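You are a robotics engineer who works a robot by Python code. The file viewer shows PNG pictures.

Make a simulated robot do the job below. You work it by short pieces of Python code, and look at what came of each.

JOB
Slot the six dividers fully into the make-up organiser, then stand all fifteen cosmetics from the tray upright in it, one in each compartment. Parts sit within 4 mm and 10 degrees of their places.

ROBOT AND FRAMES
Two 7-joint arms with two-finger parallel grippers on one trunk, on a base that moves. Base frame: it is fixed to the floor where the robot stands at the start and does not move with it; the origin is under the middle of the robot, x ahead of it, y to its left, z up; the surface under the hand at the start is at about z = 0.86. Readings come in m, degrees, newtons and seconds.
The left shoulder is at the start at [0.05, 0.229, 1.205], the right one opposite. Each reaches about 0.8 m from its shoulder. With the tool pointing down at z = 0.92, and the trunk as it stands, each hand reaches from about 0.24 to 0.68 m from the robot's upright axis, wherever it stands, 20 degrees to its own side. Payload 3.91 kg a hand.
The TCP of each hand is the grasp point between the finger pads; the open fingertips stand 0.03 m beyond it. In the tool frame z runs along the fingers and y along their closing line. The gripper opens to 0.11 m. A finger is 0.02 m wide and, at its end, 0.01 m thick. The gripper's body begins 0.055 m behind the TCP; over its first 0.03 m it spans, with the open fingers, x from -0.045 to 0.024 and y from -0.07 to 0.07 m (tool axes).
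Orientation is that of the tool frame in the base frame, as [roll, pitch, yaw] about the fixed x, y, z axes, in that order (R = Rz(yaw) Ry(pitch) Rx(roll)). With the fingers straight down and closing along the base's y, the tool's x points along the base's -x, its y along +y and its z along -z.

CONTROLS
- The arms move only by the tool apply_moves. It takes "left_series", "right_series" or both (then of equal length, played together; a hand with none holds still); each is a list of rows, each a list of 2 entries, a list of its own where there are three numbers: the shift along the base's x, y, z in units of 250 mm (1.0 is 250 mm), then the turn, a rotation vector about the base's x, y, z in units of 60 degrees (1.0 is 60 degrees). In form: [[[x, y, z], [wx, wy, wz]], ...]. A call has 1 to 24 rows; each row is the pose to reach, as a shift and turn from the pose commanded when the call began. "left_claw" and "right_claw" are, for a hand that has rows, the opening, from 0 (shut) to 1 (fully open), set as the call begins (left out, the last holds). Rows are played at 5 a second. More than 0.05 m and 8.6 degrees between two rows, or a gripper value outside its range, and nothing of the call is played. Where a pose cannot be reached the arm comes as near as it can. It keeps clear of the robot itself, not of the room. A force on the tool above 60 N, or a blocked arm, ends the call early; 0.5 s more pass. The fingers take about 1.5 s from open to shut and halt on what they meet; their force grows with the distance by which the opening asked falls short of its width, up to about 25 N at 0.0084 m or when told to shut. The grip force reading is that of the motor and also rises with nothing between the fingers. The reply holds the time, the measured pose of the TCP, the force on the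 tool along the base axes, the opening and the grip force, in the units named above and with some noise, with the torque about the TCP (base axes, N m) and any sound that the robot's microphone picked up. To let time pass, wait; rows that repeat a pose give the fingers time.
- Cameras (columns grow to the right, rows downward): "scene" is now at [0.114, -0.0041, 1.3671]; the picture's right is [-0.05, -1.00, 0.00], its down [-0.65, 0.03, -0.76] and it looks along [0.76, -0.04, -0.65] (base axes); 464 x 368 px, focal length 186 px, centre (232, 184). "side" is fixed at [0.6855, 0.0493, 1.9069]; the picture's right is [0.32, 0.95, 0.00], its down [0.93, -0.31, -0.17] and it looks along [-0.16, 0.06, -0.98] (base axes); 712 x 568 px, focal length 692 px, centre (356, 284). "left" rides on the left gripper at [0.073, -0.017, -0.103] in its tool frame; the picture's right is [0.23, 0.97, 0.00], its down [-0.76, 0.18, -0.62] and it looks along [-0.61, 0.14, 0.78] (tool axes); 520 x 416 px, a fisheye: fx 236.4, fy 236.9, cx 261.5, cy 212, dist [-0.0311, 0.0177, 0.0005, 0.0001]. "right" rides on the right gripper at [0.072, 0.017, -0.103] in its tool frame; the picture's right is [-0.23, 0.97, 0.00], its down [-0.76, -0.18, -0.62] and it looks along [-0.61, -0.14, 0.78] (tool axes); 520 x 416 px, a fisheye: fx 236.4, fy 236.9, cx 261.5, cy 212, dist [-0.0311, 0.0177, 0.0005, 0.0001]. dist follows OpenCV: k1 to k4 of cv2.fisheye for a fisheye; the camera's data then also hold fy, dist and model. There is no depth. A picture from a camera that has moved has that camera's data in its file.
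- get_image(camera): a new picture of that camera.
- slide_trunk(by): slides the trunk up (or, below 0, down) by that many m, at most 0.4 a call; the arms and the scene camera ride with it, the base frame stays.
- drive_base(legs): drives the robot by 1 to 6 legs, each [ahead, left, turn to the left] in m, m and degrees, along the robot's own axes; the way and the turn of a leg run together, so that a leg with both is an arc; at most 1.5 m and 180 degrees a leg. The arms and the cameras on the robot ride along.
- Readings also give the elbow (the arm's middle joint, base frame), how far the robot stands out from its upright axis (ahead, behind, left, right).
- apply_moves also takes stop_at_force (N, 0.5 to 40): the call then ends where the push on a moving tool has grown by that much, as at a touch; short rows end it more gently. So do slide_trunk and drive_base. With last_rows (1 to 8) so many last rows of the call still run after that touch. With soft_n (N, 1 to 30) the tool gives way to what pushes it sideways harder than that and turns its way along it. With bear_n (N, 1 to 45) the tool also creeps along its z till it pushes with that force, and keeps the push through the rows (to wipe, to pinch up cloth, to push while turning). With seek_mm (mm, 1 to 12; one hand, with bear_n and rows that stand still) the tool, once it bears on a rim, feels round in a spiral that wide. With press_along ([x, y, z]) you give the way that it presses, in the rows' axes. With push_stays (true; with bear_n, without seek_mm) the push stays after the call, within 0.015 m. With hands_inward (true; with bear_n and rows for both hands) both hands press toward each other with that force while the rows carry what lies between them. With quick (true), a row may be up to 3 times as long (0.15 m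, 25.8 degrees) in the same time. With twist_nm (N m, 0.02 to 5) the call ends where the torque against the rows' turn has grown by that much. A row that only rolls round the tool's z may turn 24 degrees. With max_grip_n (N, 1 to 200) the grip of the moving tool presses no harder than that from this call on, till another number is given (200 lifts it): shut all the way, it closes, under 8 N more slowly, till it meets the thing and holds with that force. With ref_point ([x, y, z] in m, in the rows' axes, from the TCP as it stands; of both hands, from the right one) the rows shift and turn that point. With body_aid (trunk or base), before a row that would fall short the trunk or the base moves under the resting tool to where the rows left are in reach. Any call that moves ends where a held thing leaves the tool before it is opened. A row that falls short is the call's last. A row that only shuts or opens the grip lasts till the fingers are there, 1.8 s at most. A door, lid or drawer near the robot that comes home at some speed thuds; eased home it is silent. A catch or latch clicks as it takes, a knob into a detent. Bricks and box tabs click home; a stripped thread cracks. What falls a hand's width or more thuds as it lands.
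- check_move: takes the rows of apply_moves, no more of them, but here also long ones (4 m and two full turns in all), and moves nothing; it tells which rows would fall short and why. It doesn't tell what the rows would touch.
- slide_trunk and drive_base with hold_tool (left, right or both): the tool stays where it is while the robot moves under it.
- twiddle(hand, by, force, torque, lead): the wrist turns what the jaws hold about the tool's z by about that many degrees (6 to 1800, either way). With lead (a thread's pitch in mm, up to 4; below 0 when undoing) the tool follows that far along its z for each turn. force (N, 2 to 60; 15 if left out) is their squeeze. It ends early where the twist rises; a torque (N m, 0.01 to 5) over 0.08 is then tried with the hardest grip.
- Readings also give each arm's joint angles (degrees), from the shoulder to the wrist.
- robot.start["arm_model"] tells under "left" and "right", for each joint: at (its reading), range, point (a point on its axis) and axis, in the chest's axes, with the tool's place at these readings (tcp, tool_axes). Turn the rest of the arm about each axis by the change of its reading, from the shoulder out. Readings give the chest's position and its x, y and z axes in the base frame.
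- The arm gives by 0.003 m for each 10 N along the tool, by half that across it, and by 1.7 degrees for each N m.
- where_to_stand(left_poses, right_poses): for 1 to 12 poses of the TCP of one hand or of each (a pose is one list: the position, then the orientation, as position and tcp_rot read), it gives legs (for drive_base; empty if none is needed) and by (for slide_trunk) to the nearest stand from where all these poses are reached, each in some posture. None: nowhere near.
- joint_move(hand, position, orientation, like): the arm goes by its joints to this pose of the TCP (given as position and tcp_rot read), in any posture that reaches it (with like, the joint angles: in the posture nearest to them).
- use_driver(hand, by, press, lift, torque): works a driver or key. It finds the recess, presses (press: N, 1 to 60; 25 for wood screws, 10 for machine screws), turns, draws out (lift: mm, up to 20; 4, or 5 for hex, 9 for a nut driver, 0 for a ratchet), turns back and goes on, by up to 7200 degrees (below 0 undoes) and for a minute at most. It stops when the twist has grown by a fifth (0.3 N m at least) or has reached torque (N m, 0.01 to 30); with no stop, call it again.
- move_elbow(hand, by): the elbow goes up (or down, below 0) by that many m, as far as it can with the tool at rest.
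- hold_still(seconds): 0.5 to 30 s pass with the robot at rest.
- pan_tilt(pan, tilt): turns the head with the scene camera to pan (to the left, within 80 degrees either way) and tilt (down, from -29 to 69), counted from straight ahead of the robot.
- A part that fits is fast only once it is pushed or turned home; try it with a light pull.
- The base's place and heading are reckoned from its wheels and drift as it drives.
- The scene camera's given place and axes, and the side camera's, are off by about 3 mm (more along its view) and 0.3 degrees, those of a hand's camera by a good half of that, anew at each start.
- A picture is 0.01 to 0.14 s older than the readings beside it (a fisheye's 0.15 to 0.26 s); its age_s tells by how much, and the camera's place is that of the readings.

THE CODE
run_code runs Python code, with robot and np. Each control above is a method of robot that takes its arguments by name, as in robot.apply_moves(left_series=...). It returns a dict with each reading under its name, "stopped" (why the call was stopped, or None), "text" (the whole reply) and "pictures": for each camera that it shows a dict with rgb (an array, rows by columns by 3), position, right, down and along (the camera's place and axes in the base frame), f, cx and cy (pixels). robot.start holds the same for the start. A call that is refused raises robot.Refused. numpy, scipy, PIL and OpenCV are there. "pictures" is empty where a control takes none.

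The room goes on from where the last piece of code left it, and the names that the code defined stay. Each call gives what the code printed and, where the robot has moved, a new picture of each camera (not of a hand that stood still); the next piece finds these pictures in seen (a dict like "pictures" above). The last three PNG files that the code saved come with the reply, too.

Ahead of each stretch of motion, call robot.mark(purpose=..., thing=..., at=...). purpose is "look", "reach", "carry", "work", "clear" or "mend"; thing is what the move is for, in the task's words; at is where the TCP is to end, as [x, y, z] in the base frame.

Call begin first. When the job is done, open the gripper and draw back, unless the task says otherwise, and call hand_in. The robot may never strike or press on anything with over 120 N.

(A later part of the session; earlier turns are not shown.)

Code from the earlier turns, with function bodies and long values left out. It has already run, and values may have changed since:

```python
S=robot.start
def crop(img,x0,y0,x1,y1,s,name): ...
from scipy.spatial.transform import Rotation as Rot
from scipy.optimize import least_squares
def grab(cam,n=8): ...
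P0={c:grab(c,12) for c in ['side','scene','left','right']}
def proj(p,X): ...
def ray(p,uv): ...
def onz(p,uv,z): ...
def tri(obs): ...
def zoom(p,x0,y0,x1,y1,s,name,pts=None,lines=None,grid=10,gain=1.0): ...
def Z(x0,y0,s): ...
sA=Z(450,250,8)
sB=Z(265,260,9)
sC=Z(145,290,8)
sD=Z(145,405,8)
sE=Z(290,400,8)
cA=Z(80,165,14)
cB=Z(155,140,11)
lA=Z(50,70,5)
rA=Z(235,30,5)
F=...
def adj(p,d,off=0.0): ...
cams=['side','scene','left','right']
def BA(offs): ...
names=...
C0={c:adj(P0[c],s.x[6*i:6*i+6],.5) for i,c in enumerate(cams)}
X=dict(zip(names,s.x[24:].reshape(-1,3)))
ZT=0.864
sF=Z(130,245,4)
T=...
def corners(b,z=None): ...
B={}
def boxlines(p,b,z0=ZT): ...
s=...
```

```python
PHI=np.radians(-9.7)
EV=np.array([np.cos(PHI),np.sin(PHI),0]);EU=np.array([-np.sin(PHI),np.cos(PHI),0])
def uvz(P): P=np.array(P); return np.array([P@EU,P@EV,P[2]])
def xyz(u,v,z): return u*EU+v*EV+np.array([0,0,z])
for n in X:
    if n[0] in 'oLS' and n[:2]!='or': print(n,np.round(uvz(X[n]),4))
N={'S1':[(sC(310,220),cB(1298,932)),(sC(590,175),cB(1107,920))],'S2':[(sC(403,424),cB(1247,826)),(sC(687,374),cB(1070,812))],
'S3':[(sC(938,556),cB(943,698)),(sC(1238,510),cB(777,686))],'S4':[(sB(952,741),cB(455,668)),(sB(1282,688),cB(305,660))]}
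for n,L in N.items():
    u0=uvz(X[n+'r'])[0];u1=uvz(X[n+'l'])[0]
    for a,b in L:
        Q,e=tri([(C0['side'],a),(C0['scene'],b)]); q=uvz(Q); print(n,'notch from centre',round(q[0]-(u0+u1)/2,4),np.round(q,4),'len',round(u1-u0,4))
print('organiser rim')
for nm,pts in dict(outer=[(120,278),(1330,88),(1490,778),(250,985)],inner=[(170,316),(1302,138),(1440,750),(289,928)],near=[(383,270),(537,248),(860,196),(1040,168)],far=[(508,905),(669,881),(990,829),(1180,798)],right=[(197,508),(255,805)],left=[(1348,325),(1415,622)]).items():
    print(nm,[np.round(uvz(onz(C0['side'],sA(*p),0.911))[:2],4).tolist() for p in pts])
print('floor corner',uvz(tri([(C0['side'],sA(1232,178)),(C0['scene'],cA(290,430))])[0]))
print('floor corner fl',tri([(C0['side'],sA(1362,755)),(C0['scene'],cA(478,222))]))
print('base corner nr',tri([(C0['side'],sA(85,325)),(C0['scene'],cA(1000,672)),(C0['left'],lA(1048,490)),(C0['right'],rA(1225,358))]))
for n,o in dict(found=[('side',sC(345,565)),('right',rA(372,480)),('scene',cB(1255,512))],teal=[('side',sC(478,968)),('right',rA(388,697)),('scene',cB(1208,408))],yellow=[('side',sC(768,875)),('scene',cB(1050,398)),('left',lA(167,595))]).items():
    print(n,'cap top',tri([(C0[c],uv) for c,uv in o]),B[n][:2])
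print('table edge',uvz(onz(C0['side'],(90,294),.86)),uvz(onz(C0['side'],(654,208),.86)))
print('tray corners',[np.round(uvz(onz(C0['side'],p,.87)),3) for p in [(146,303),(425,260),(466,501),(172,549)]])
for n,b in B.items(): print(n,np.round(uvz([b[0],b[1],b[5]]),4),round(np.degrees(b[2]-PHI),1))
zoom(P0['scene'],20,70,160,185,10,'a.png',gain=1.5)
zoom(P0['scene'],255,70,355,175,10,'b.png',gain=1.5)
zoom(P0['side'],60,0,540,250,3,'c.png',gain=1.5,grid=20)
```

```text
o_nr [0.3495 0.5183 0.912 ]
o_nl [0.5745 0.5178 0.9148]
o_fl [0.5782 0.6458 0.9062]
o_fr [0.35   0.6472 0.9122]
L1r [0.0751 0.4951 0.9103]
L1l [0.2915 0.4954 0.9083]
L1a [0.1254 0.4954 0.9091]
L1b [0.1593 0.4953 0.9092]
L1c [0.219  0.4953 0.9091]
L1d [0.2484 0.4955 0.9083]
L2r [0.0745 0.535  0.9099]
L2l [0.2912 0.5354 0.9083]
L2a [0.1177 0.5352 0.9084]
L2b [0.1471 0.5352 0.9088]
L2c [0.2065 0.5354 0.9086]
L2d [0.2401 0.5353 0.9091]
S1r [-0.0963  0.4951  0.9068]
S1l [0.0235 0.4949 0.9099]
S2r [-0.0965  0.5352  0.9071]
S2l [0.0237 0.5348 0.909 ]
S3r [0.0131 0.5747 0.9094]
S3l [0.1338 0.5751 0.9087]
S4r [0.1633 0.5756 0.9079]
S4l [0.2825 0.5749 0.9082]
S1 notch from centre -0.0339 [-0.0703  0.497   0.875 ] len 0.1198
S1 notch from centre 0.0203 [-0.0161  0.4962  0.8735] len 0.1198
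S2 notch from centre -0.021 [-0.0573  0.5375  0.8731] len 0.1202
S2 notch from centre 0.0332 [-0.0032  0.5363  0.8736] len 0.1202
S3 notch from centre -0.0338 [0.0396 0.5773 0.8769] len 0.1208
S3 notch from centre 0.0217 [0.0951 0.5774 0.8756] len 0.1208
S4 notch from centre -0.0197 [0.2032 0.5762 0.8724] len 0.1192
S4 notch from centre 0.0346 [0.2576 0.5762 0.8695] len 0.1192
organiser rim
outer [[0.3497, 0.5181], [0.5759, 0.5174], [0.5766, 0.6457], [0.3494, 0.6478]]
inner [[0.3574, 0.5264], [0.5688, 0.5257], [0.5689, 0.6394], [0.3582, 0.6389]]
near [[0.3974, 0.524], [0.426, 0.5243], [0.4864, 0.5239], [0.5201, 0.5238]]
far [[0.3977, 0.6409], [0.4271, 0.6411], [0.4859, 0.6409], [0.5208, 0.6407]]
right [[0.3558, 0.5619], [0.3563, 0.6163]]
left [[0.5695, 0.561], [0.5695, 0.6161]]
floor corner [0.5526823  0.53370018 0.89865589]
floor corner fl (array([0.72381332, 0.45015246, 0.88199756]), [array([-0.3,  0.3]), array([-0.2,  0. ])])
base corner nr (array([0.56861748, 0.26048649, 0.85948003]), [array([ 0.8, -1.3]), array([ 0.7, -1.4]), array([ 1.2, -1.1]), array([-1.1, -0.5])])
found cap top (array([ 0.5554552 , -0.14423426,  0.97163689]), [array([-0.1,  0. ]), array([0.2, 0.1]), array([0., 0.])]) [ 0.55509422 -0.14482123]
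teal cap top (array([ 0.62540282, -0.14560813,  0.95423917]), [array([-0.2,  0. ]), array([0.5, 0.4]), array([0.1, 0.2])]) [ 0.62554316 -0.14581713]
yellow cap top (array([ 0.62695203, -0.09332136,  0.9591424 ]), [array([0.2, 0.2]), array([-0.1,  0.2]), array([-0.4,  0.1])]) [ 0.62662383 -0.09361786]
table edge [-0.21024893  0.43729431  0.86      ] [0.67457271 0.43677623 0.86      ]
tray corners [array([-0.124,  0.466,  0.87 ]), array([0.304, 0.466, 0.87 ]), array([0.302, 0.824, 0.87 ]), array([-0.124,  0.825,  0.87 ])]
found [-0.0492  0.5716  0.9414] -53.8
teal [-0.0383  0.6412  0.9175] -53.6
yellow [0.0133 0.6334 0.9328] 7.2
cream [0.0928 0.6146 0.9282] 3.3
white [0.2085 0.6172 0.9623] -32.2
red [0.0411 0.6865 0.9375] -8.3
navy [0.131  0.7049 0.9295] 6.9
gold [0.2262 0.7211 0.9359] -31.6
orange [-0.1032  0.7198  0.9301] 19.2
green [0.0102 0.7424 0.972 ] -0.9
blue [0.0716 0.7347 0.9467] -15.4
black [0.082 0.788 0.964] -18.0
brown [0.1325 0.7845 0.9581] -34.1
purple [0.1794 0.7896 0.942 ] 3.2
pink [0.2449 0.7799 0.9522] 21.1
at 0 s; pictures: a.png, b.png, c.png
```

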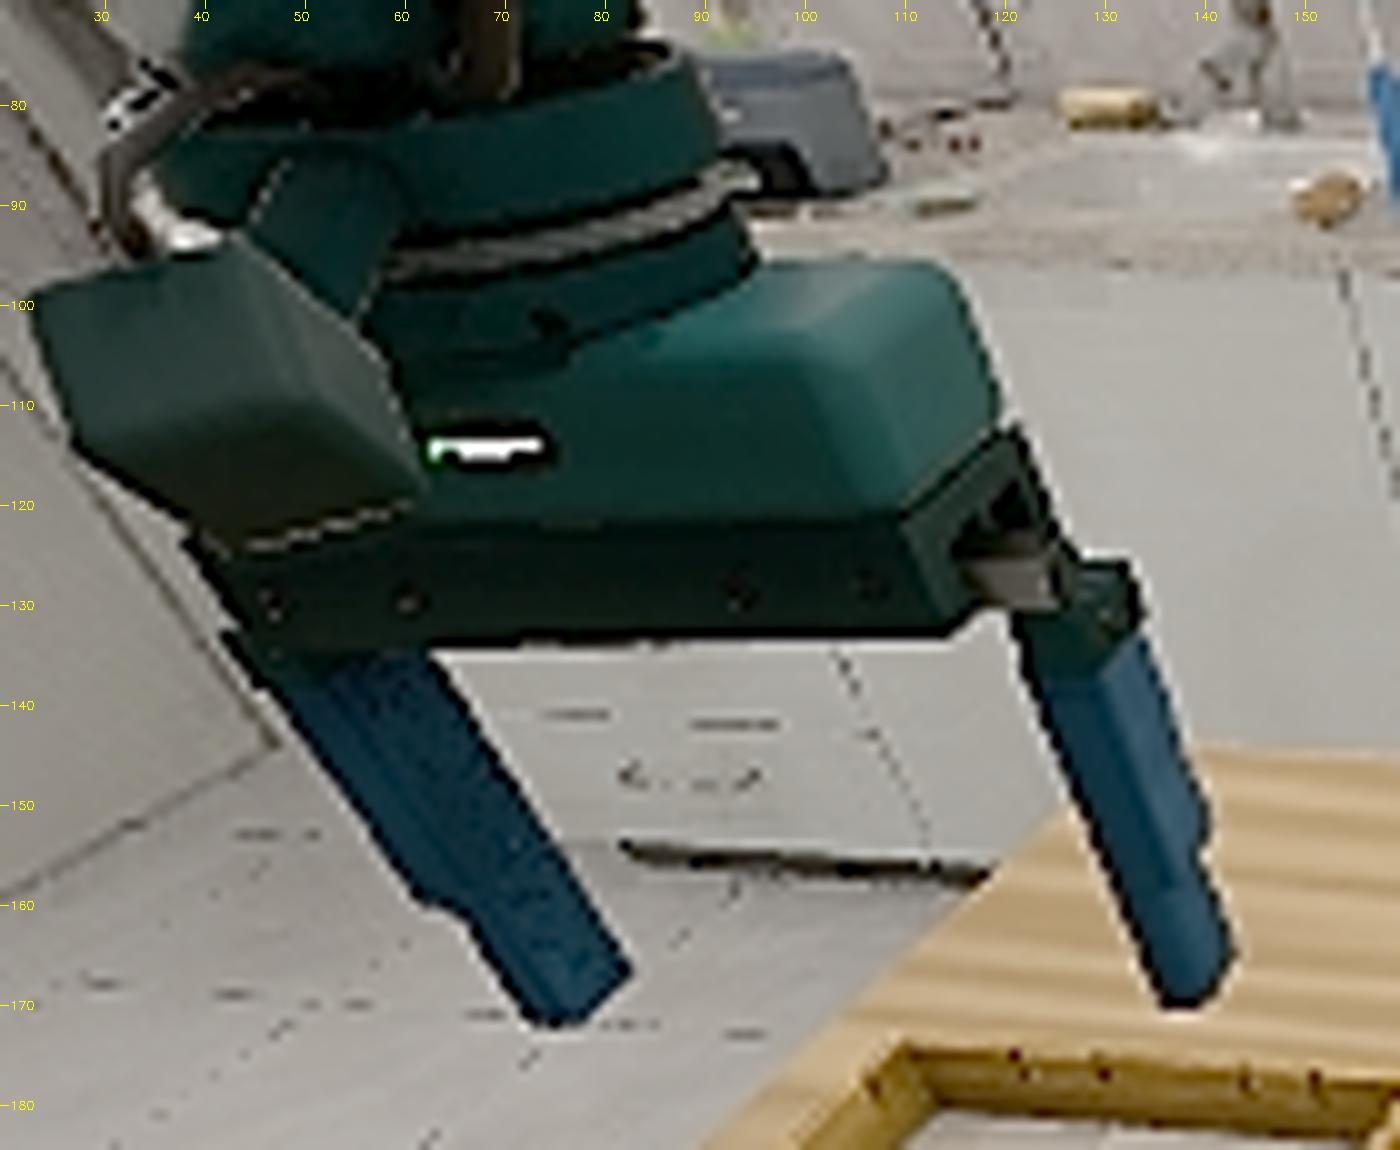

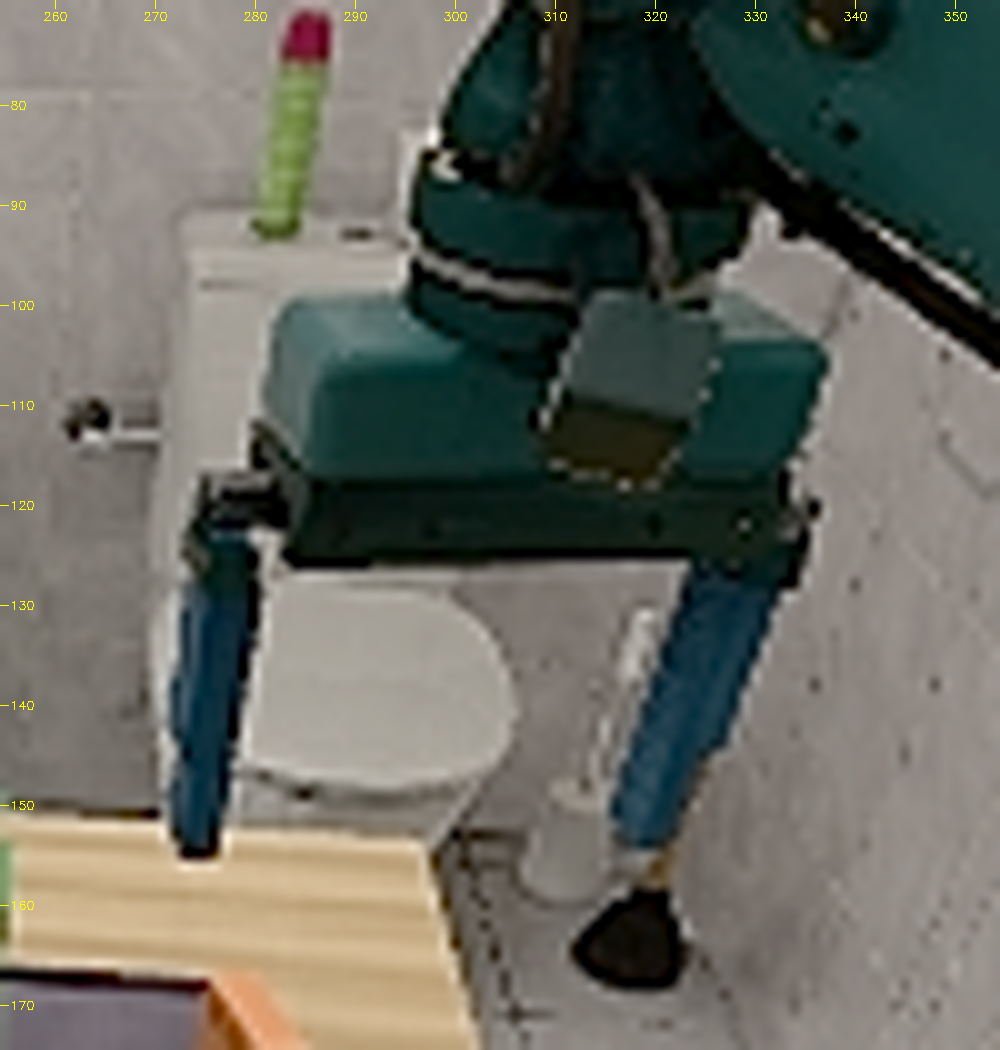

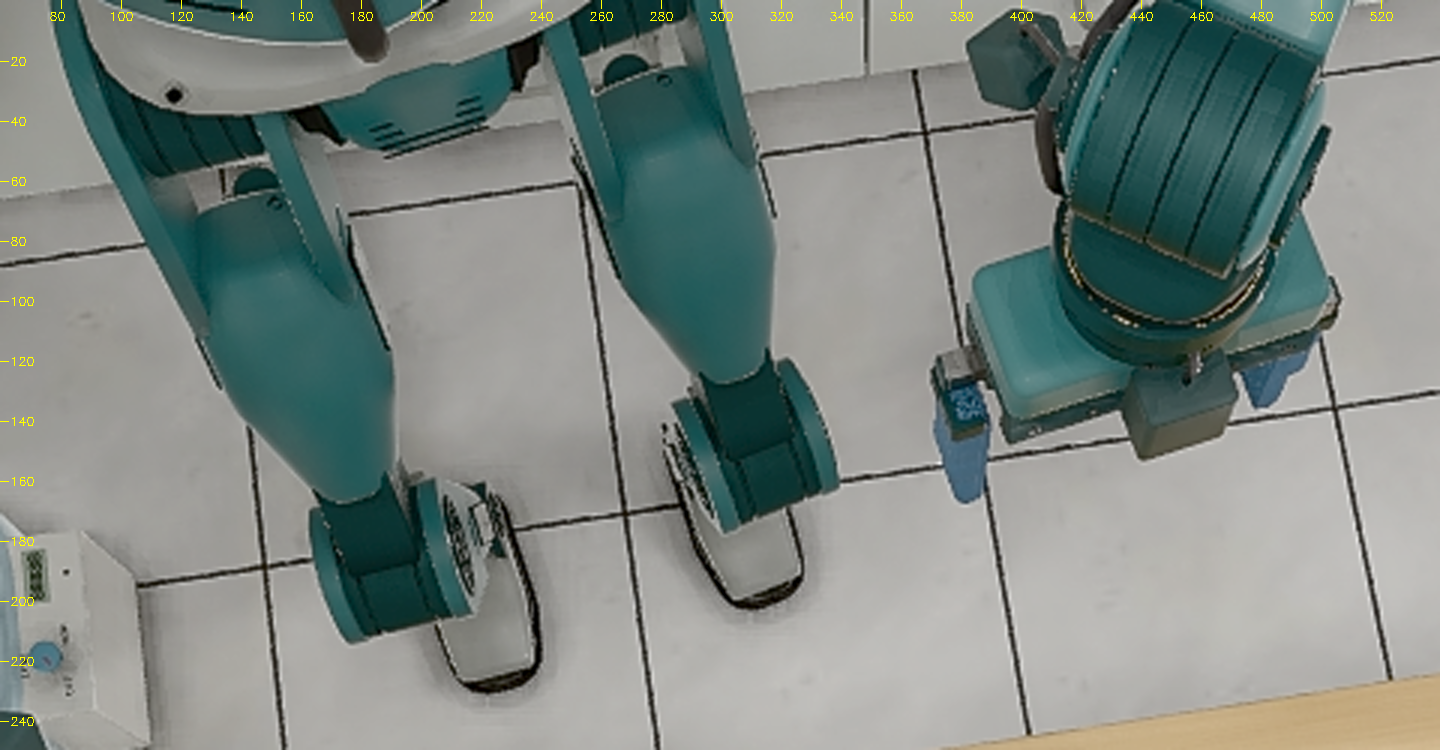

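```python
AM=S['arm_model']
def Rz(a): return Rot.from_euler('z',a,degrees=True).as_matrix()
RD=np.diag([-1.,1,-1])
def rod(k,t):
    K=np.array([[0,-k[2],k[1]],[k[2],0,-k[0]],[-k[1],k[0],0]]);return np.eye(3)+np.sin(t)*K+(1-np.cos(t))*K@K
def fk(h,q):
    m=AM[h];R=np.eye(3);t=np.zeros(3);pts=[];ax=[]
    for i in range(7):
        p=np.array(m['point'][i]);k=np.array(m['axis'][i]);k=k/np.linalg.norm(k)
        pts.append(R@p+t);ax.append(R@k)
        Ri=rod(k,np.radians(q[i]-m['at'][i])); t=t+R@(p-Ri@p); R=R@Ri
    return R@np.array(m['tcp'])+t,R@np.array(m['tool_axes']).T,np.array(pts),np.array(ax)
def ik(h,p,R,q0,it=80):
    q=np.array(q0,float);rg=np.array(AM[h]['range']);mid=rg.mean(1);hw=(rg[:,1]-rg[:,0])/2
    for i in range(it):
        P,Q,pts,ax=fk(h,q)
        e=np.r_[p-P,0.3*Rot.from_matrix(R@Q.T).as_rotvec()]
        J=np.r_[np.cross(ax,P-pts).T,0.3*ax.T]
        Jp=J.T@np.linalg.inv(J@J.T+1e-4*np.eye(6))
        g=-((q-mid)/hw)**5*0.05
        dq=Jp@e+(np.eye(7)-Jp@J)@g
        dq*=min(1,0.2/np.abs(dq).max())
        q=np.clip(q+np.degrees(dq),rg[:,0]+1,rg[:,1]-1)
    return q,np.linalg.norm(e),pts[3]
def test(h,u0,v0,dz,pts):
    out=[]
    for (u,v,z,yaw) in pts:
        q0=np.array(AM[h]['at']);q0[6]=0
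        q,e,el=ik(h,np.array([v-v0,u-u0,z-1.2046-dz]),Rz(yaw)@RD,q0)
        print((u,v,z,yaw),np.round(q),round(e,4),np.round(el+[v0,u0,1.2046+dz],2))
pts=[(-0.103,0.72,0.94,-160),(-0.103,0.72,1.08,-160),(-0.04,0.495,0.92,-90),(-0.04,0.495,0.92,-270),(0.18,0.495,0.92,-90),(0.18,0.495,0.92,-270),(0.08,0.79,0.97,-108),(0.245,0.78,0.96,-70),(0.463,0.56,0.93,-90),(0.463,0.56,0.93,-270),(0.545,0.63,0.96,-90),(0.545,0.54,0.96,0),(0.545,0.54,0.96,-180),(0.38,0.54,0.96,0)]
for u0,v0 in [(0.42,0.21),(0.38,0.21)]:
    print(u0,v0);test('right',u0,v0,0,pts)
```

```text
0.42 0.21
(-0.103, 0.72, 0.94, -160) [ 73.  61. -77.  59. -96.  85. -23.] 0.0 [ 0.42 -0.07  1.16]
(-0.103, 0.72, 1.08, -160) [ 95.  61. -85.  59. -93.  99. -22.] 0.0 [ 0.42 -0.07  1.22]
(-0.04, 0.495, 0.92, -90) [ 46. 101. -71. 119. -95.  65. -69.] 0.0 [ 0.23 -0.12  1.24]
(-0.04, 0.495, 0.92, -270) [ 44. 101. -69. 119. -95.  65. 111.] 0.0 [ 0.24 -0.12  1.24]
(0.18, 0.495, 0.92, -90) [  59.   69.  -80.  139. -112.   85.  -21.] 0.0 [ 0.37 -0.09  1.14]
(0.18, 0.495, 0.92, -270) [  48.   68.  -68.  139. -113.   89.  158.] 0.0 [ 0.36 -0.09  1.12]
(0.08, 0.79, 0.97, -108) [ 83.  42. -85.  62. -95.  87. -52.] 0.0 [ 0.5  -0.    1.18]
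(0.245, 0.78, 0.96, -70) [ 84.  28. -90.  69. -94.  86. -69.] 0.0 [0.54 0.06 1.17]
(0.463, 0.56, 0.93, -90) [ 83.   8. -98. 102. -99.  82.   5.] 0.0 [0.57 0.17 1.16]
(0.463, 0.56, 0.93, -270) [  52.    5.  -68.  102. -126.  112.  171.] 0.0093 [0.51 0.18 1.02]
(0.545, 0.63, 0.96, -90) [ 86.  -8. -95.  73. -92.  84.  -9.] 0.0 [0.56 0.25 1.18]
(0.545, 0.54, 0.96, 0) [ 88.  -7. -98.  91. -93.  83. -81.] 0.0 [0.56 0.25 1.19]
(0.545, 0.54, 0.96, -180) [ 86.  -7. -96.  91. -94.  84.  99.] 0.0 [0.56 0.25 1.18]
(0.38, 0.54, 0.96, 0) [ 86.  24. -97. 119. -97.  84. -84.] 0.0 [0.55 0.08 1.18]
0.38 0.21
(-0.103, 0.72, 0.94, -160) [ 73.  61. -77.  67. -97.  85. -15.] 0.0 [ 0.42 -0.11  1.16]
(-0.103, 0.72, 1.08, -160) [ 95.  62. -85.  67. -91.  99. -14.] 0.0 [ 0.42 -0.11  1.22]
(-0.04, 0.495, 0.92, -90) [ 46.  98. -70. 125. -99.  67. -61.] 0.0 [ 0.25 -0.16  1.23]
(-0.04, 0.495, 0.92, -270) [ 44.  99. -68. 125. -99.  67. 120.] 0.0 [ 0.25 -0.16  1.23]
(0.18, 0.495, 0.92, -90) [  64.   60.  -86.  138. -112.   87.  -12.] 0.0 [ 0.41 -0.11  1.13]
(0.18, 0.495, 0.92, -270) [  50.   59.  -70.  138. -115.   94.  165.] 0.0 [ 0.4 -0.1  1.1]
(0.08, 0.79, 0.97, -108) [ 83.  39. -86.  65. -94.  87. -47.] 0.0 [ 0.51 -0.03  1.18]
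(0.245, 0.78, 0.96, -70) [ 84.  23. -90.  67. -94.  86. -66.] 0.0 [0.55 0.05 1.17]
(0.463, 0.56, 0.93, -90) [ 83.   1. -98.  95. -98.  82.   5.] 0.0 [0.57 0.17 1.16]
(0.463, 0.56, 0.93, -270) [  52.   -3.  -69.   95. -129.  111.  171.] 0.0095 [0.51 0.18 1.02]
(0.545, 0.63, 0.96, -90) [ 85. -16. -95.  62. -93.  85. -11.] 0.0 [0.55 0.26 1.18]
(0.545, 0.54, 0.96, 0) [ 87. -14. -97.  82. -92.  83. -83.] 0.0 [0.55 0.25 1.19]
(0.545, 0.54, 0.96, -180) [ 85. -14. -96.  82. -94.  85.  97.] 0.0 [0.55 0.25 1.18]
(0.38, 0.54, 0.96, 0) [ 87.  16. -98. 114. -96.  83. -82.] 0.0 [0.56 0.08 1.19]
at 0 s; pictures: none, as the robot has not moved
```

```python
tgt=xyz(0.42,0.19,0); cur=np.array([-0.002,0.0033,0])
d=Rz(4.85)@(tgt-cur)/0.9988
hand_end=tgt+Rz(-9.7)@(np.array(S['right_position'])-cur)
print(d,hand_end)
robot.mark(purpose='reach',thing='dividers and make-up organiser',at=[float(a) for a in hand_end])
r=robot.drive_base(legs=[[float(d[0]),float(d[1]),-9.7]])
print(r['text'])
```

```text
[0.22737431 0.39979283 0.        ] [0.75289057 0.09571432 1.1365    ]
time: 7.2
left_position: [0.6355, 0.4521, 1.176]
left_tcp_rot: [179.9, 0.0, 172.8]
left_wrist_force: [0.0, -0.6, 0.8]
left_ft_torque: [0.01, 0.0, -0.01]
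left_opening: 0.11
left_gripper_force: 0.0
left_joint angles: [-35.4, 138.3, 47.6, 103.3, -53.2, 82.5, -135.9]
left_elbow: [0.4353, 0.6763, 1.3924]
right_position: [0.6872, 0.0196, 1.136]
right_tcp_rot: [179.9, 0.0, 172.8]
right_wrist_force: [-0.4, -0.4, 0.2]
right_ft_torque: [-0.01, 0.04, -0.03]
right_opening: 0.1101
right_gripper_force: 0.0
right_joint angles: [88.7, 31.7, -64.8, 78.1, -96.5, 113.7, -135.2]
right_elbow: [0.4569, -0.1318, 1.2075]
trunk travel left (down, up): [-0.425, 0.078]
robot x, y, heading: [0.1825, 0.285, -7.2]
stands out: [0.581, 0.295, 0.499, 0.45]
chest position: [0.1847, 0.2803, 1.2048]
chest axes: [[0.992, -0.126, 0.0], [0.126, 0.992, 0.0], [0.0, 0.0, 1.0]]
head pan, tilt: [-2.8, 40.3]
stops so far: 1
stopped in leg 1: the robot was blocked (the scanner: something stands in the base's way); the commanded pose is now the measured one
at 7 s; pictures: scene, right, left, side
```

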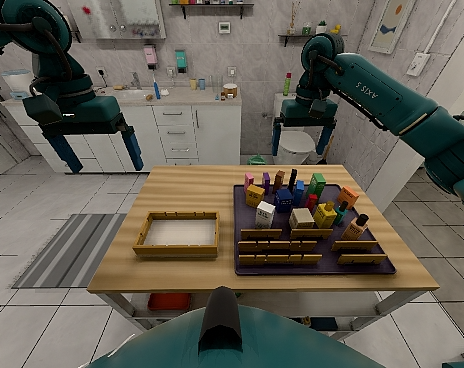

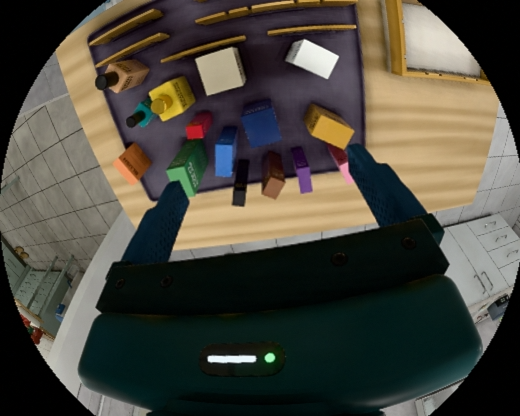

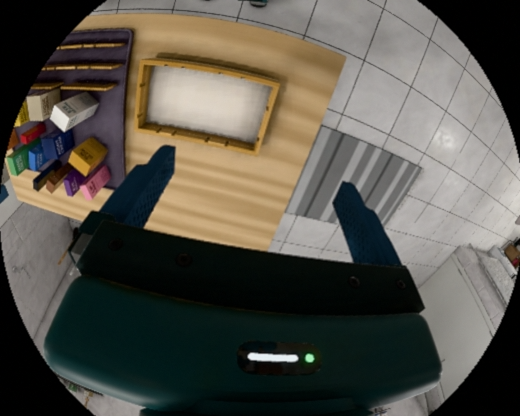

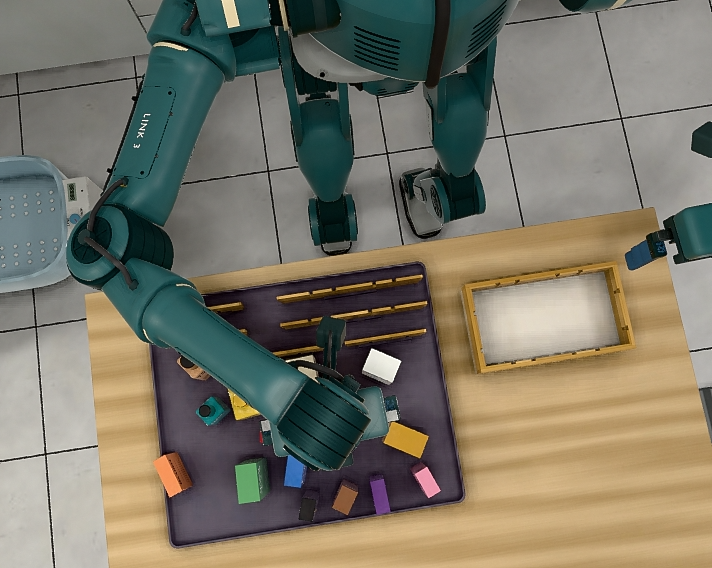

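```python
P1={c:grab(c,10) for c in ['side','scene','left','right']}
R1=r
print('robot',uvz([0.1825,0.285,0]))
for z in (0.35,0.45,0.55): print('knee',z,uvz(onz(C0['side'],(333,246),z)),uvz(onz(C0['side'],(462,219),z)))
print('foot',uvz(onz(C0['side'],(337,254),.02)),uvz(onz(C0['side'],(425,237),.02)))
def pose6(u,v,z,yaw): 
    return [float(a) for a in xyz(u,v,z)]+[180.,0.,float((180+yaw-9.7+180)%360-180)]
w=robot.where_to_stand(right_poses=[pose6(*p) for p in [pts[0],pts[1],pts[2],pts[4],pts[6],pts[7],(0.179,0.79,1.05,-90),pts[8],pts[10],pts[11],pts[13]]])
print(w['text'])
def test2(h,u0,v0,hd,dz,pts):
    for (u,v,z,yaw) in pts:
        q0=np.array(AM[h]['at']);q0[6]=0
        q,e,el=ik(h,Rz(-hd)@np.array([v-v0,u-u0,z-1.2046-dz]),Rz(yaw-hd)@RD,q0)
        print((u,v,z,yaw),np.round(q),round(e,4),np.round(Rz(hd)@el+[v0,u0,1.2046+dz],2))
test2('right',0.39,0.115,20,0,pts+[(0.179,0.79,1.05,-90)])
zoom(P1['scene'],70,230,464,368,4,'a.png',gain=1.6,grid=20)
zoom(P1['left'],125,40,295,165,9,'b.png',gain=1.2)
```

```text
robot [0.3116748  0.13187141 0.        ]
knee 0.35 [0.17060585 0.30001456 0.35      ] [0.4762272  0.28243814 0.35      ]
knee 0.45 [0.17020153 0.32352384 0.45      ] [0.45618975 0.30707654 0.45      ]
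knee 0.55 [0.16979721 0.34703313 0.55      ] [0.4361523  0.33171493 0.55      ]
foot [0.17957331 0.24677243 0.02      ] [0.43049638 0.23644984 0.02      ]
legs: [[-0.075, -0.075, 0.0], [0.0, 0.0, 60.0]]
by: 0.0
(-0.103, 0.72, 0.94, -160) [ 65.  75. -70.  51. -92.  82. -25.] 0.0 [ 0.43 -0.05  1.17]
(-0.103, 0.72, 1.08, -160) [ 91.  76. -76.  51. -99. 102. -26.] 0.0 [ 0.43 -0.05  1.21]
(-0.04, 0.495, 0.92, -90) [ 46. 116. -82. 116. -87.  54. -69.] 0.0 [ 0.26 -0.11  1.29]
(-0.04, 0.495, 0.92, -270) [ 45. 116. -81. 116. -86.  53. 111.] 0.0 [ 0.26 -0.11  1.29]
(0.18, 0.495, 0.92, -90) [  49.   86.  -70.  135. -107.   77.  -20.] 0.0 [ 0.38 -0.09  1.18]
(0.18, 0.495, 0.92, -270) [  44.   86.  -66.  135. -107.   77.  160.] 0.0 [ 0.38 -0.09  1.18]
(0.08, 0.79, 0.97, -108) [ 79.  57. -80.  53. -95.  88. -56.] 0.0 [0.5  0.02 1.17]
(0.245, 0.78, 0.96, -70) [ 81.  44. -85.  61. -95.  86. -73.] 0.0 [0.53 0.08 1.17]
(0.463, 0.56, 0.93, -90) [  80.   28.  -93.   99. -100.   84.    1.] 0.0 [0.55 0.16 1.16]
(0.463, 0.56, 0.93, -270) [  55.   23.  -60.   99. -121.  107.  171.] 0.008 [0.51 0.18 1.04]
(0.545, 0.63, 0.96, -90) [ 85.  11. -92.  68. -94.  85. -13.] 0.0 [0.54 0.26 1.18]
(0.545, 0.54, 0.96, 0) [ 86.  14. -95.  88. -93.  84. -85.] 0.0 [0.55 0.25 1.18]
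(0.545, 0.54, 0.96, -180) [ 84.  14. -93.  88. -95.  86.  95.] 0.0 [0.54 0.25 1.17]
(0.38, 0.54, 0.96, 0) [ 82.  45. -91. 116. -98.  87. -88.] 0.0 [0.53 0.08 1.17]
(0.179, 0.79, 1.05, -90) [ 92.  50. -87.  59. -91.  95. -61.] 0.0 [0.52 0.05 1.21]
at 7 s; pictures: scene, side, a.png, b.png
```

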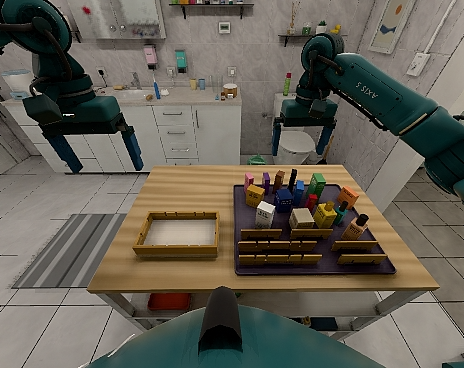

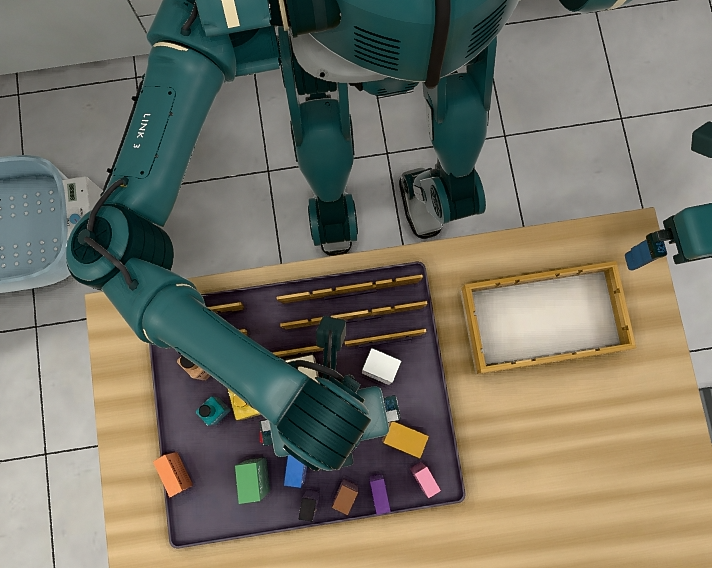

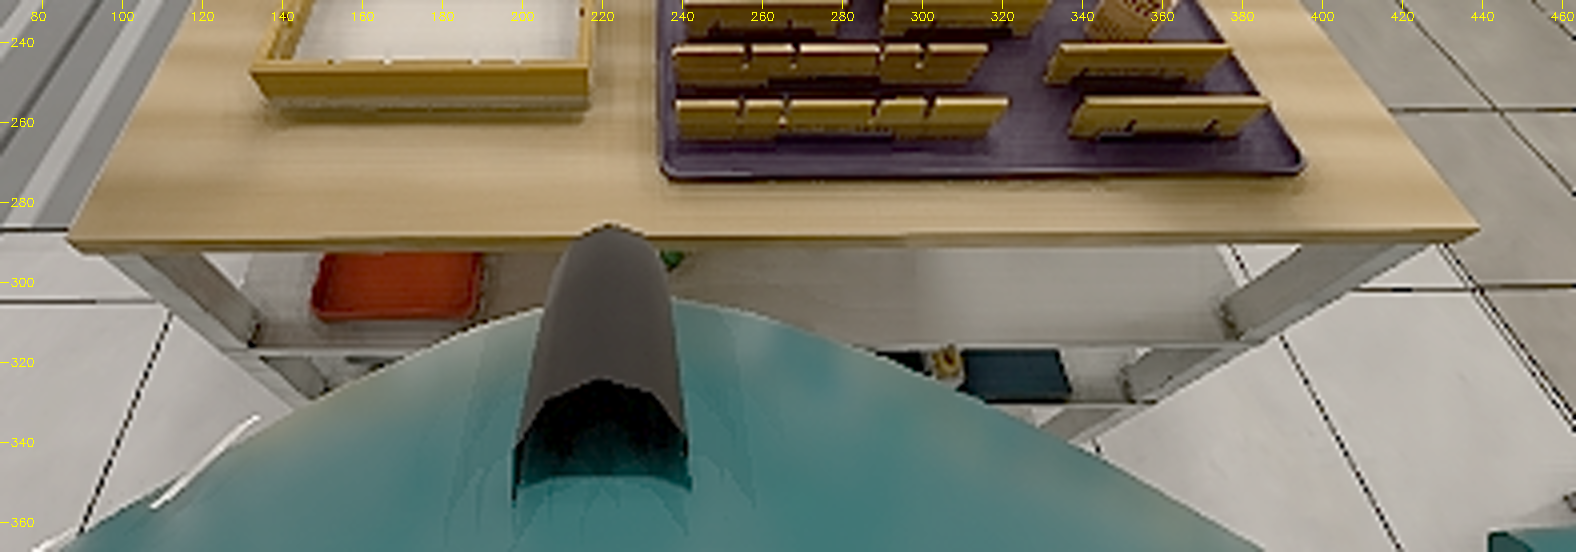

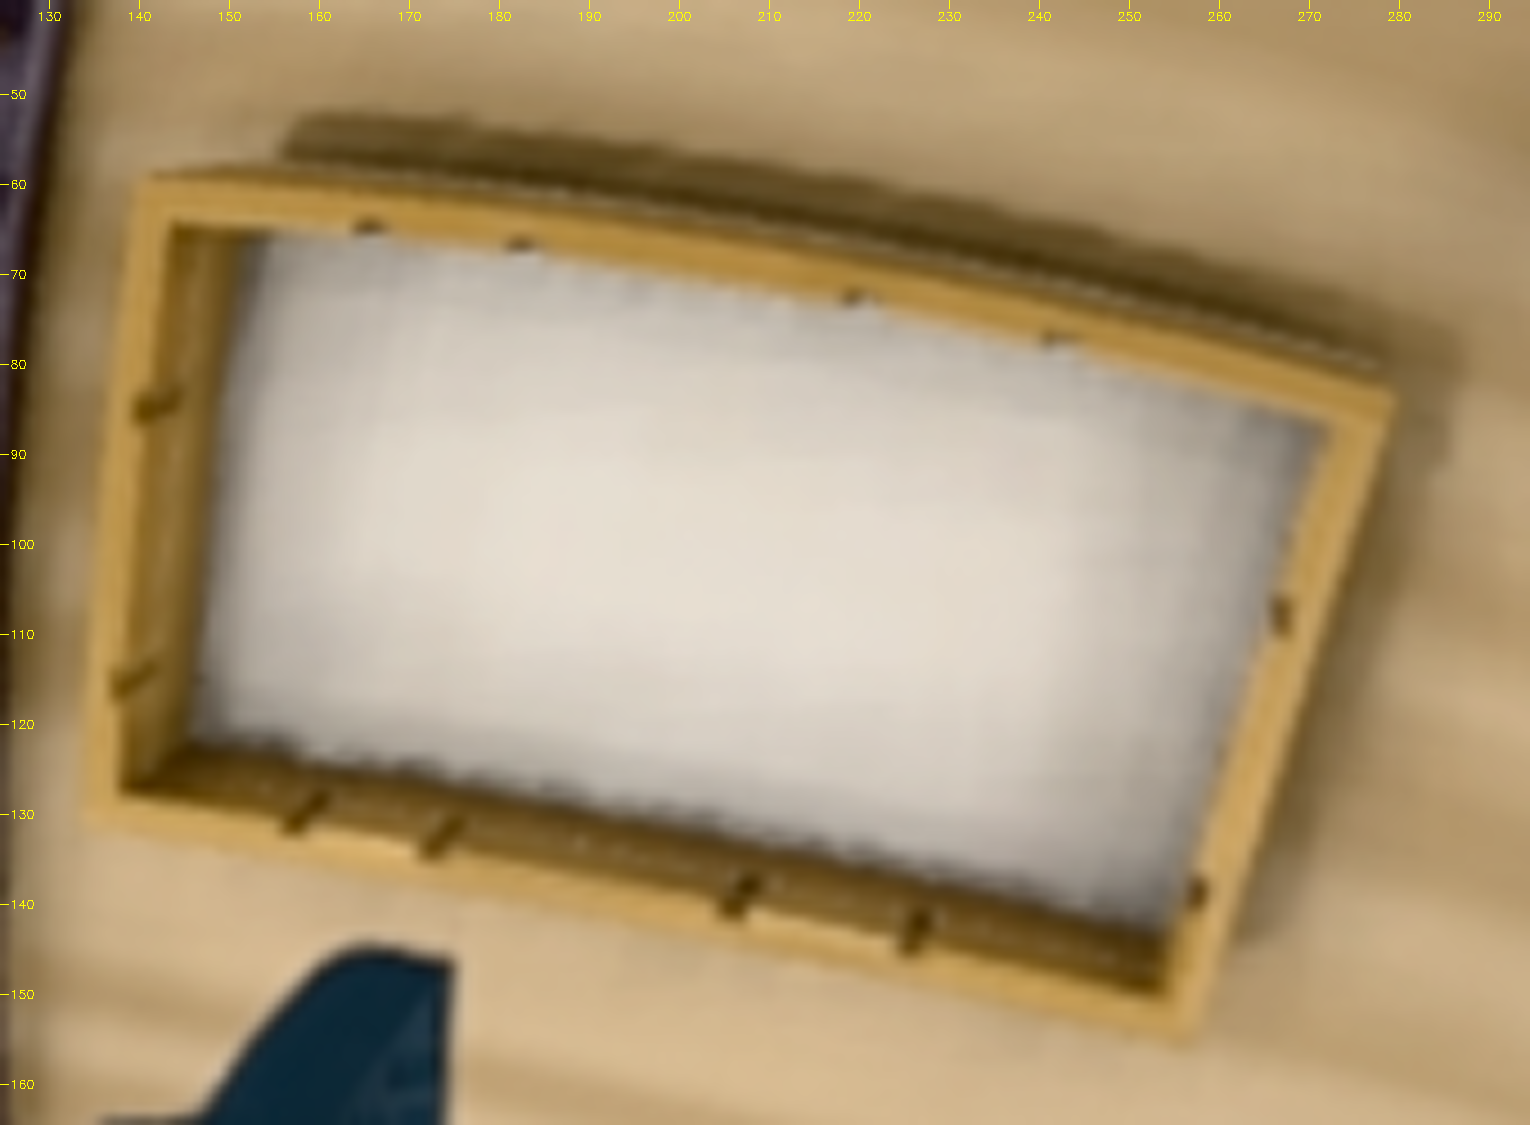

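```python
def kn(pa,pb):
    def res(k):
        A=np.array([-0.002,0.0033,0])+k; Bq=np.array([0.1825,0.285,0])+Rz(-7.2)@k
        return np.r_[proj(C0['side'],A)[0]-pa,proj(C0['side'],Bq)[0]-pb]
    s=least_squares(res,[0.15,0,0.4]);return np.round(s.x,3),np.round(s.fun,1)
print(kn((190,187),(333,222)),kn((310,146),(461,193)))
print(kn((192,209),(333,244)),kn((316,171),(464,217)))
print('foot',kn((226,230),(337,254)),kn((313,202),(427,236)))
for hd,v0,u0 in [(20,0.10,0.385),(30,0.08,0.37),(40,0.07,0.34)]:
    print(hd,v0);test2('right',u0,v0,hd,0,[pts[0],pts[2],pts[5],pts[6],pts[10],(0.179,0.79,0.95,-90)])
for ps in ([pts[6]],[pts[6],pts[7]],[(0.179,0.80,0.95,-90)],[(0.179,0.83,0.95,-90)],[(0.179,0.87,0.95,-90)],[pts[10]],[pts[10],pts[6]]):
    print(ps,robot.where_to_stand(right_poses=[pose6(*p) for p in ps])['text'])
```

```text
(array([ 0.146, -0.14 ,  0.502]), array([-0.2,  0.7,  0.3, -0.7])) (array([0.147, 0.129, 0.53 ]), array([ 0.3, -0.9, -0.4,  0.8]))
(array([ 0.192, -0.149,  0.5  ]), array([-0.1,  0.5,  0.2, -0.4])) (array([0.196, 0.126, 0.514]), array([ 0.5, -1.7, -0.7,  1.6]))
foot (array([ 0.115, -0.138,  0.038]), array([ 0.2, -0.7, -0.3,  0.7])) (array([0.114, 0.116, 0.037]), array([ 0.3, -0.9, -0.4,  0.9]))
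20 0.1
(-0.103, 0.72, 0.94, -160) [ 68.  72. -72.  45. -93.  83. -27.] 0.0 [ 0.43 -0.05  1.17]
(-0.04, 0.495, 0.92, -90) [ 46. 113. -80. 114. -87.  55. -68.] 0.0 [ 0.26 -0.11  1.28]
(0.18, 0.495, 0.92, -270) [  45.   84.  -65.  132. -106.   79.  159.] 0.0 [ 0.37 -0.09  1.17]
(0.08, 0.79, 0.97, -108) [ 81.  53. -80.  46. -95.  88. -59.] 0.0 [0.49 0.03 1.17]
(0.545, 0.63, 0.96, -90) [ 85.   9. -92.  62. -94.  85. -17.] 0.0 [0.52 0.26 1.17]
(0.179, 0.79, 0.95, -90) [ 80.  45. -82.  51. -96.  85. -65.] 0.0 [0.51 0.07 1.17]
30 0.08
(-0.103, 0.72, 0.94, -160) [ 58.  85. -70.  48. -84.  79. -27.] 0.0 [ 0.43 -0.05  1.18]
(-0.04, 0.495, 0.92, -90) [ 48. 123. -90. 115. -83.  49. -71.] 0.0 [ 0.27 -0.09  1.31]
(0.18, 0.495, 0.92, -270) [  45.   97.  -70.  134. -104.   69.  161.] 0.0 [ 0.39 -0.08  1.22]
(0.08, 0.79, 0.97, -108) [ 76.  67. -76.  52. -95.  87. -58.] 0.0 [0.49 0.02 1.17]
(0.545, 0.63, 0.96, -90) [ 84.  22. -90.  68. -94.  86. -14.] 0.0 [0.54 0.26 1.17]
(0.179, 0.79, 0.95, -90) [ 76.  59. -79.  57. -96.  85. -63.] 0.0 [0.51 0.06 1.17]
40 0.07
(-0.103, 0.72, 0.94, -160) [ 52.  99. -81.  56. -69.  70. -26.] 0.0 [ 0.44 -0.05  1.22]
(-0.04, 0.495, 0.92, -90) [  48.  133. -100.  118.  -80.   42.  -72.] 0.0 [ 0.3  -0.08  1.33]
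(0.18, 0.495, 0.92, -270) [  48.  107.  -79.  138. -105.   62.  165.] 0.0 [ 0.41 -0.07  1.26]
(0.08, 0.79, 0.97, -108) [ 66.  81. -69.  60. -92.  86. -54.] 0.0 [0.5  0.01 1.18]
(0.545, 0.63, 0.96, -90) [ 83.  33. -88.  73. -95.  86. -10.] 0.0 [0.56 0.25 1.17]
(0.179, 0.79, 0.95, -90) [ 69.  72. -73.  64. -94.  85. -59.] 0.0 [0.52 0.04 1.17]
[(0.08, 0.79, 0.97, -108)] legs: [[-0.075, -0.15, 0.0], [0.0, 0.0, 60.0]]
by: 0.0
[(0.08, 0.79, 0.97, -108), (0.245, 0.78, 0.96, -70)] legs: [[-0.075, -0.075, 0.0], [0.0, 0.0, 60.0]]
by: 0.0
[(0.179, 0.8, 0.95, -90)] legs: [[-0.075, -0.075, 0.0], [0.0, 0.0, 60.0]]
by: 0.0
[(0.179, 0.83, 0.95, -90)] legs: [[-0.075, -0.075, 0.0], [0.0, 0.0, 60.0]]
by: 0.0
[(0.179, 0.87, 0.95, -90)] legs: [[1.2, 0.0, 0.0], [0.0, 0.0, -15.0]]
by: 0.0
[(0.545, 0.63, 0.96, -90)] legs: [[0.0, 0.375, 0.0]]
by: 0.0
[(0.545, 0.63, 0.96, -90), (0.08, 0.79, 0.97, -108)] legs: [[-0.075, 0.0, 0.0], [0.0, 0.0, 60.0]]
by: 0.0
at 7 s; pictures: scene, side
```

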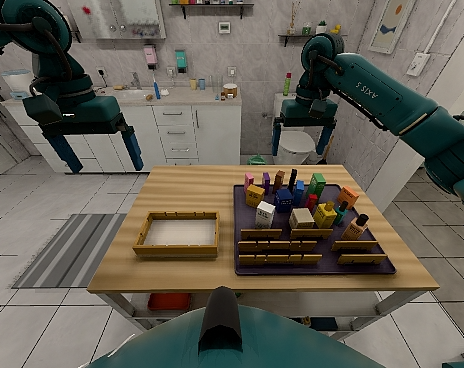

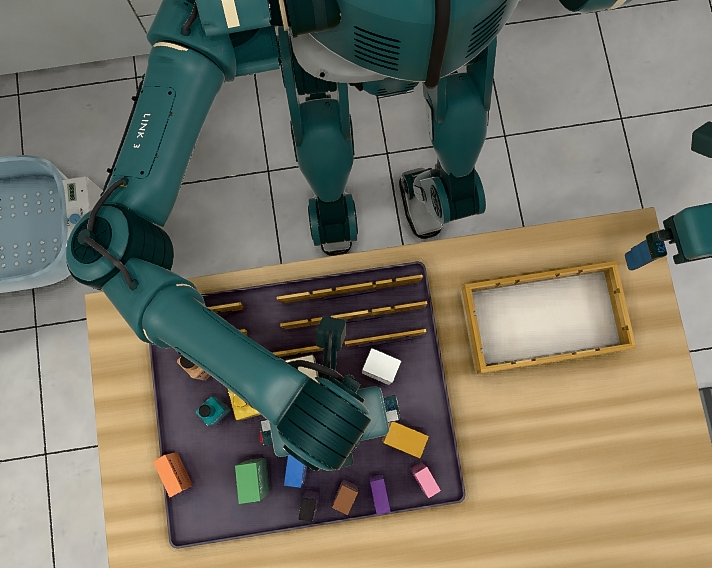

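```python
robot.mark(purpose='reach',thing='dividers and make-up organiser',at=[float(a) for a in xyz(0.499,0.618,1.136)])
r=robot.drive_base(legs=[[-0.050,0.063,32.5]])
print(r['text'])
print(uvz(list(r['robot x, y, heading'][:2])+[0]))
```

```text
time: 9.5
left_position: [0.4141, 0.7226, 1.1774]
left_tcp_rot: [-179.9, 0.0, -154.6]
left_wrist_force: [0.1, -0.1, -0.1]
left_ft_torque: [-0.01, 0.0, 0.0]
left_opening: 0.11
left_gripper_force: 0.0
left_joint angles: [-35.4, 138.3, 47.6, 103.3, -53.2, 82.5, -135.9]
left_elbow: [0.1256, 0.8024, 1.394]
right_position: [0.6902, 0.3826, 1.1365]
right_tcp_rot: [-180.0, 0.0, -154.8]
right_wrist_force: [0.5, -0.4, 0.5]
right_ft_torque: [0.03, 0.01, -0.02]
right_opening: 0.1101
right_gripper_force: 0.0
right_joint angles: [88.7, 31.7, -64.8, 78.1, -96.5, 113.7, -135.2]
right_elbow: [0.5794, 0.1298, 1.2071]
trunk travel left (down, up): [-0.425, 0.078]
robot x, y, heading: [0.1244, 0.3338, 25.1]
stands out: [0.581, 0.295, 0.499, 0.449]
chest position: [0.1253, 0.3342, 1.2043]
chest axes: [[0.9048, 0.4259, 0.0001], [-0.4259, 0.9048, -0.0002], [-0.0002, 0.0002, 1.0]]
head pan, tilt: [-2.8, 40.3]
stops so far: 1
[0.3499879  0.06637976 0.        ]
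at 10 s; pictures: scene, right, left, side
```

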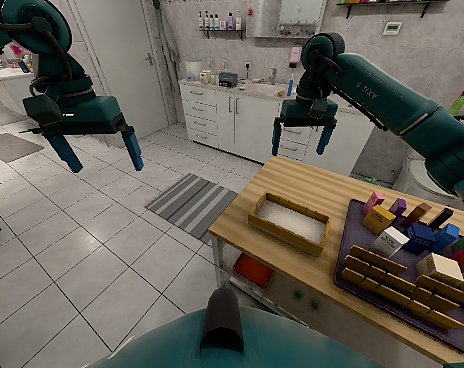

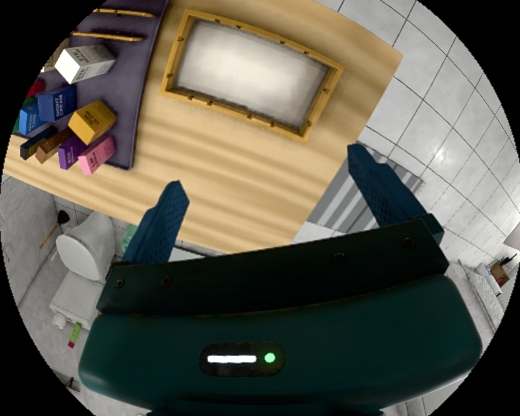

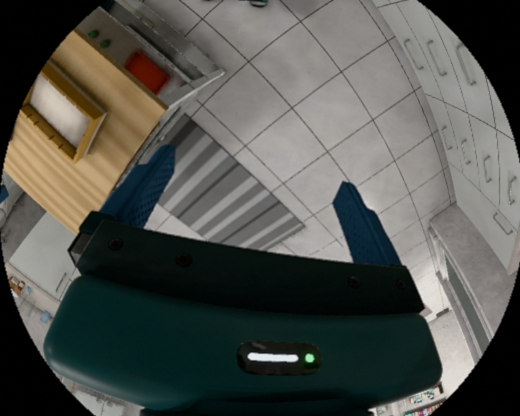

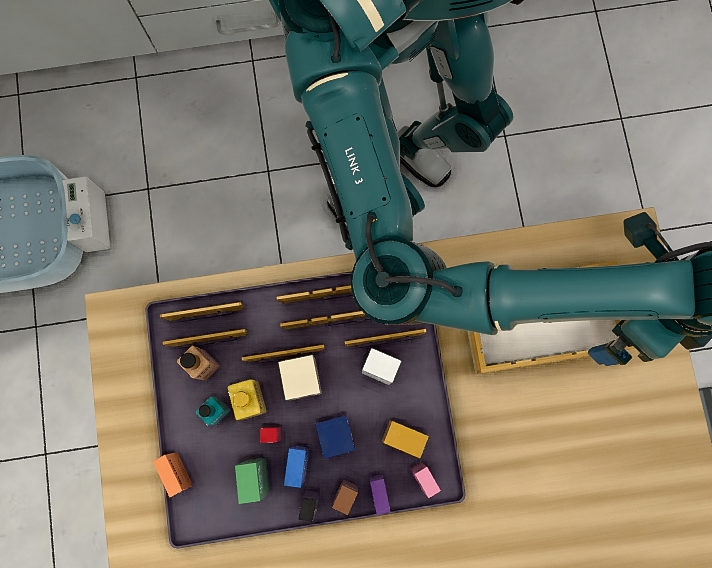

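```python
R2=r
L=[robot.get_image(camera='right')['pictures']['right'] for i in range(12)]
print(np.array([p['position'] for p in L]))
print(np.array([p['right'] for p in L]),[p['age_s'] for p in L])
print([float(np.abs(L[0]['rgb'].astype(float)-p['rgb']).mean()) for p in L[:4]])
P2={c:grab(c,10) for c in ['side','scene','right']}
def seg(p,A,Bq,n=12): return proj(p,np.linspace(A,Bq,n))
def modellines(p):
    Ls=[]
    o=[xyz(0.3496,0.5178,.911),xyz(0.5762,0.5178,.911),xyz(0.5762,0.6468,.911),xyz(0.3496,0.6468,.911)]
    for i in range(4): Ls.append(seg(p,o[i],o[(i+1)%4]))
    for n in ['L1','L2','S1','S2','S3','S4']: Ls.append(seg(p,X[n+'r'],X[n+'l']))
    for b in B.values():
        t=corners(b);Ls.append(proj(p,np.r_[t,t[:1]]))
    return Ls
zoom(P2['right'],0,0,360,185,4,'a.png',lines=modellines(P2['right']),grid=20)
zoom(P2['right'],150,0,355,150,8,'b.png')
zoom(P2['scene'],235,180,464,340,7,'c.png',gain=1.3)
```

```text
[[0.6174 0.3675 1.2382]
 [0.6174 0.3675 1.2382]
 [0.6174 0.3675 1.2382]
 [0.6174 0.3675 1.2382]
 [0.6174 0.3675 1.2382]
 [0.6174 0.3675 1.2382]
 [0.6174 0.3675 1.2382]
 [0.6174 0.3675 1.2382]
 [0.6174 0.3675 1.2382]
 [0.6174 0.3675 1.2382]
 [0.6174 0.3675 1.2382]
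 [0.6174 0.3675 1.2382]]
[[-2.108e-01  9.775e-01 -6.000e-04]
 [-2.108e-01  9.775e-01 -6.000e-04]
 [-2.108e-01  9.775e-01 -6.000e-04]
 [-2.108e-01  9.775e-01 -6.000e-04]
 [-2.108e-01  9.775e-01 -6.000e-04]
 [-2.108e-01  9.775e-01 -6.000e-04]
 [-2.108e-01  9.775e-01 -6.000e-04]
 [-2.108e-01  9.775e-01 -6.000e-04]
 [-2.108e-01  9.775e-01 -6.000e-04]
 [-2.108e-01  9.775e-01 -6.000e-04]
 [-2.108e-01  9.775e-01 -6.000e-04]
 [-2.108e-01  9.775e-01 -6.000e-04]] [0.228, 0.228, 0.228, 0.228, 0.228, 0.228, 0.228, 0.228, 0.228, 0.228, 0.228, 0.228]
[0.0, 11.11505177514793, 5.775947670118343, 1.9001772066074951]
at 10 s; pictures: a.png, b.png, c.png
```

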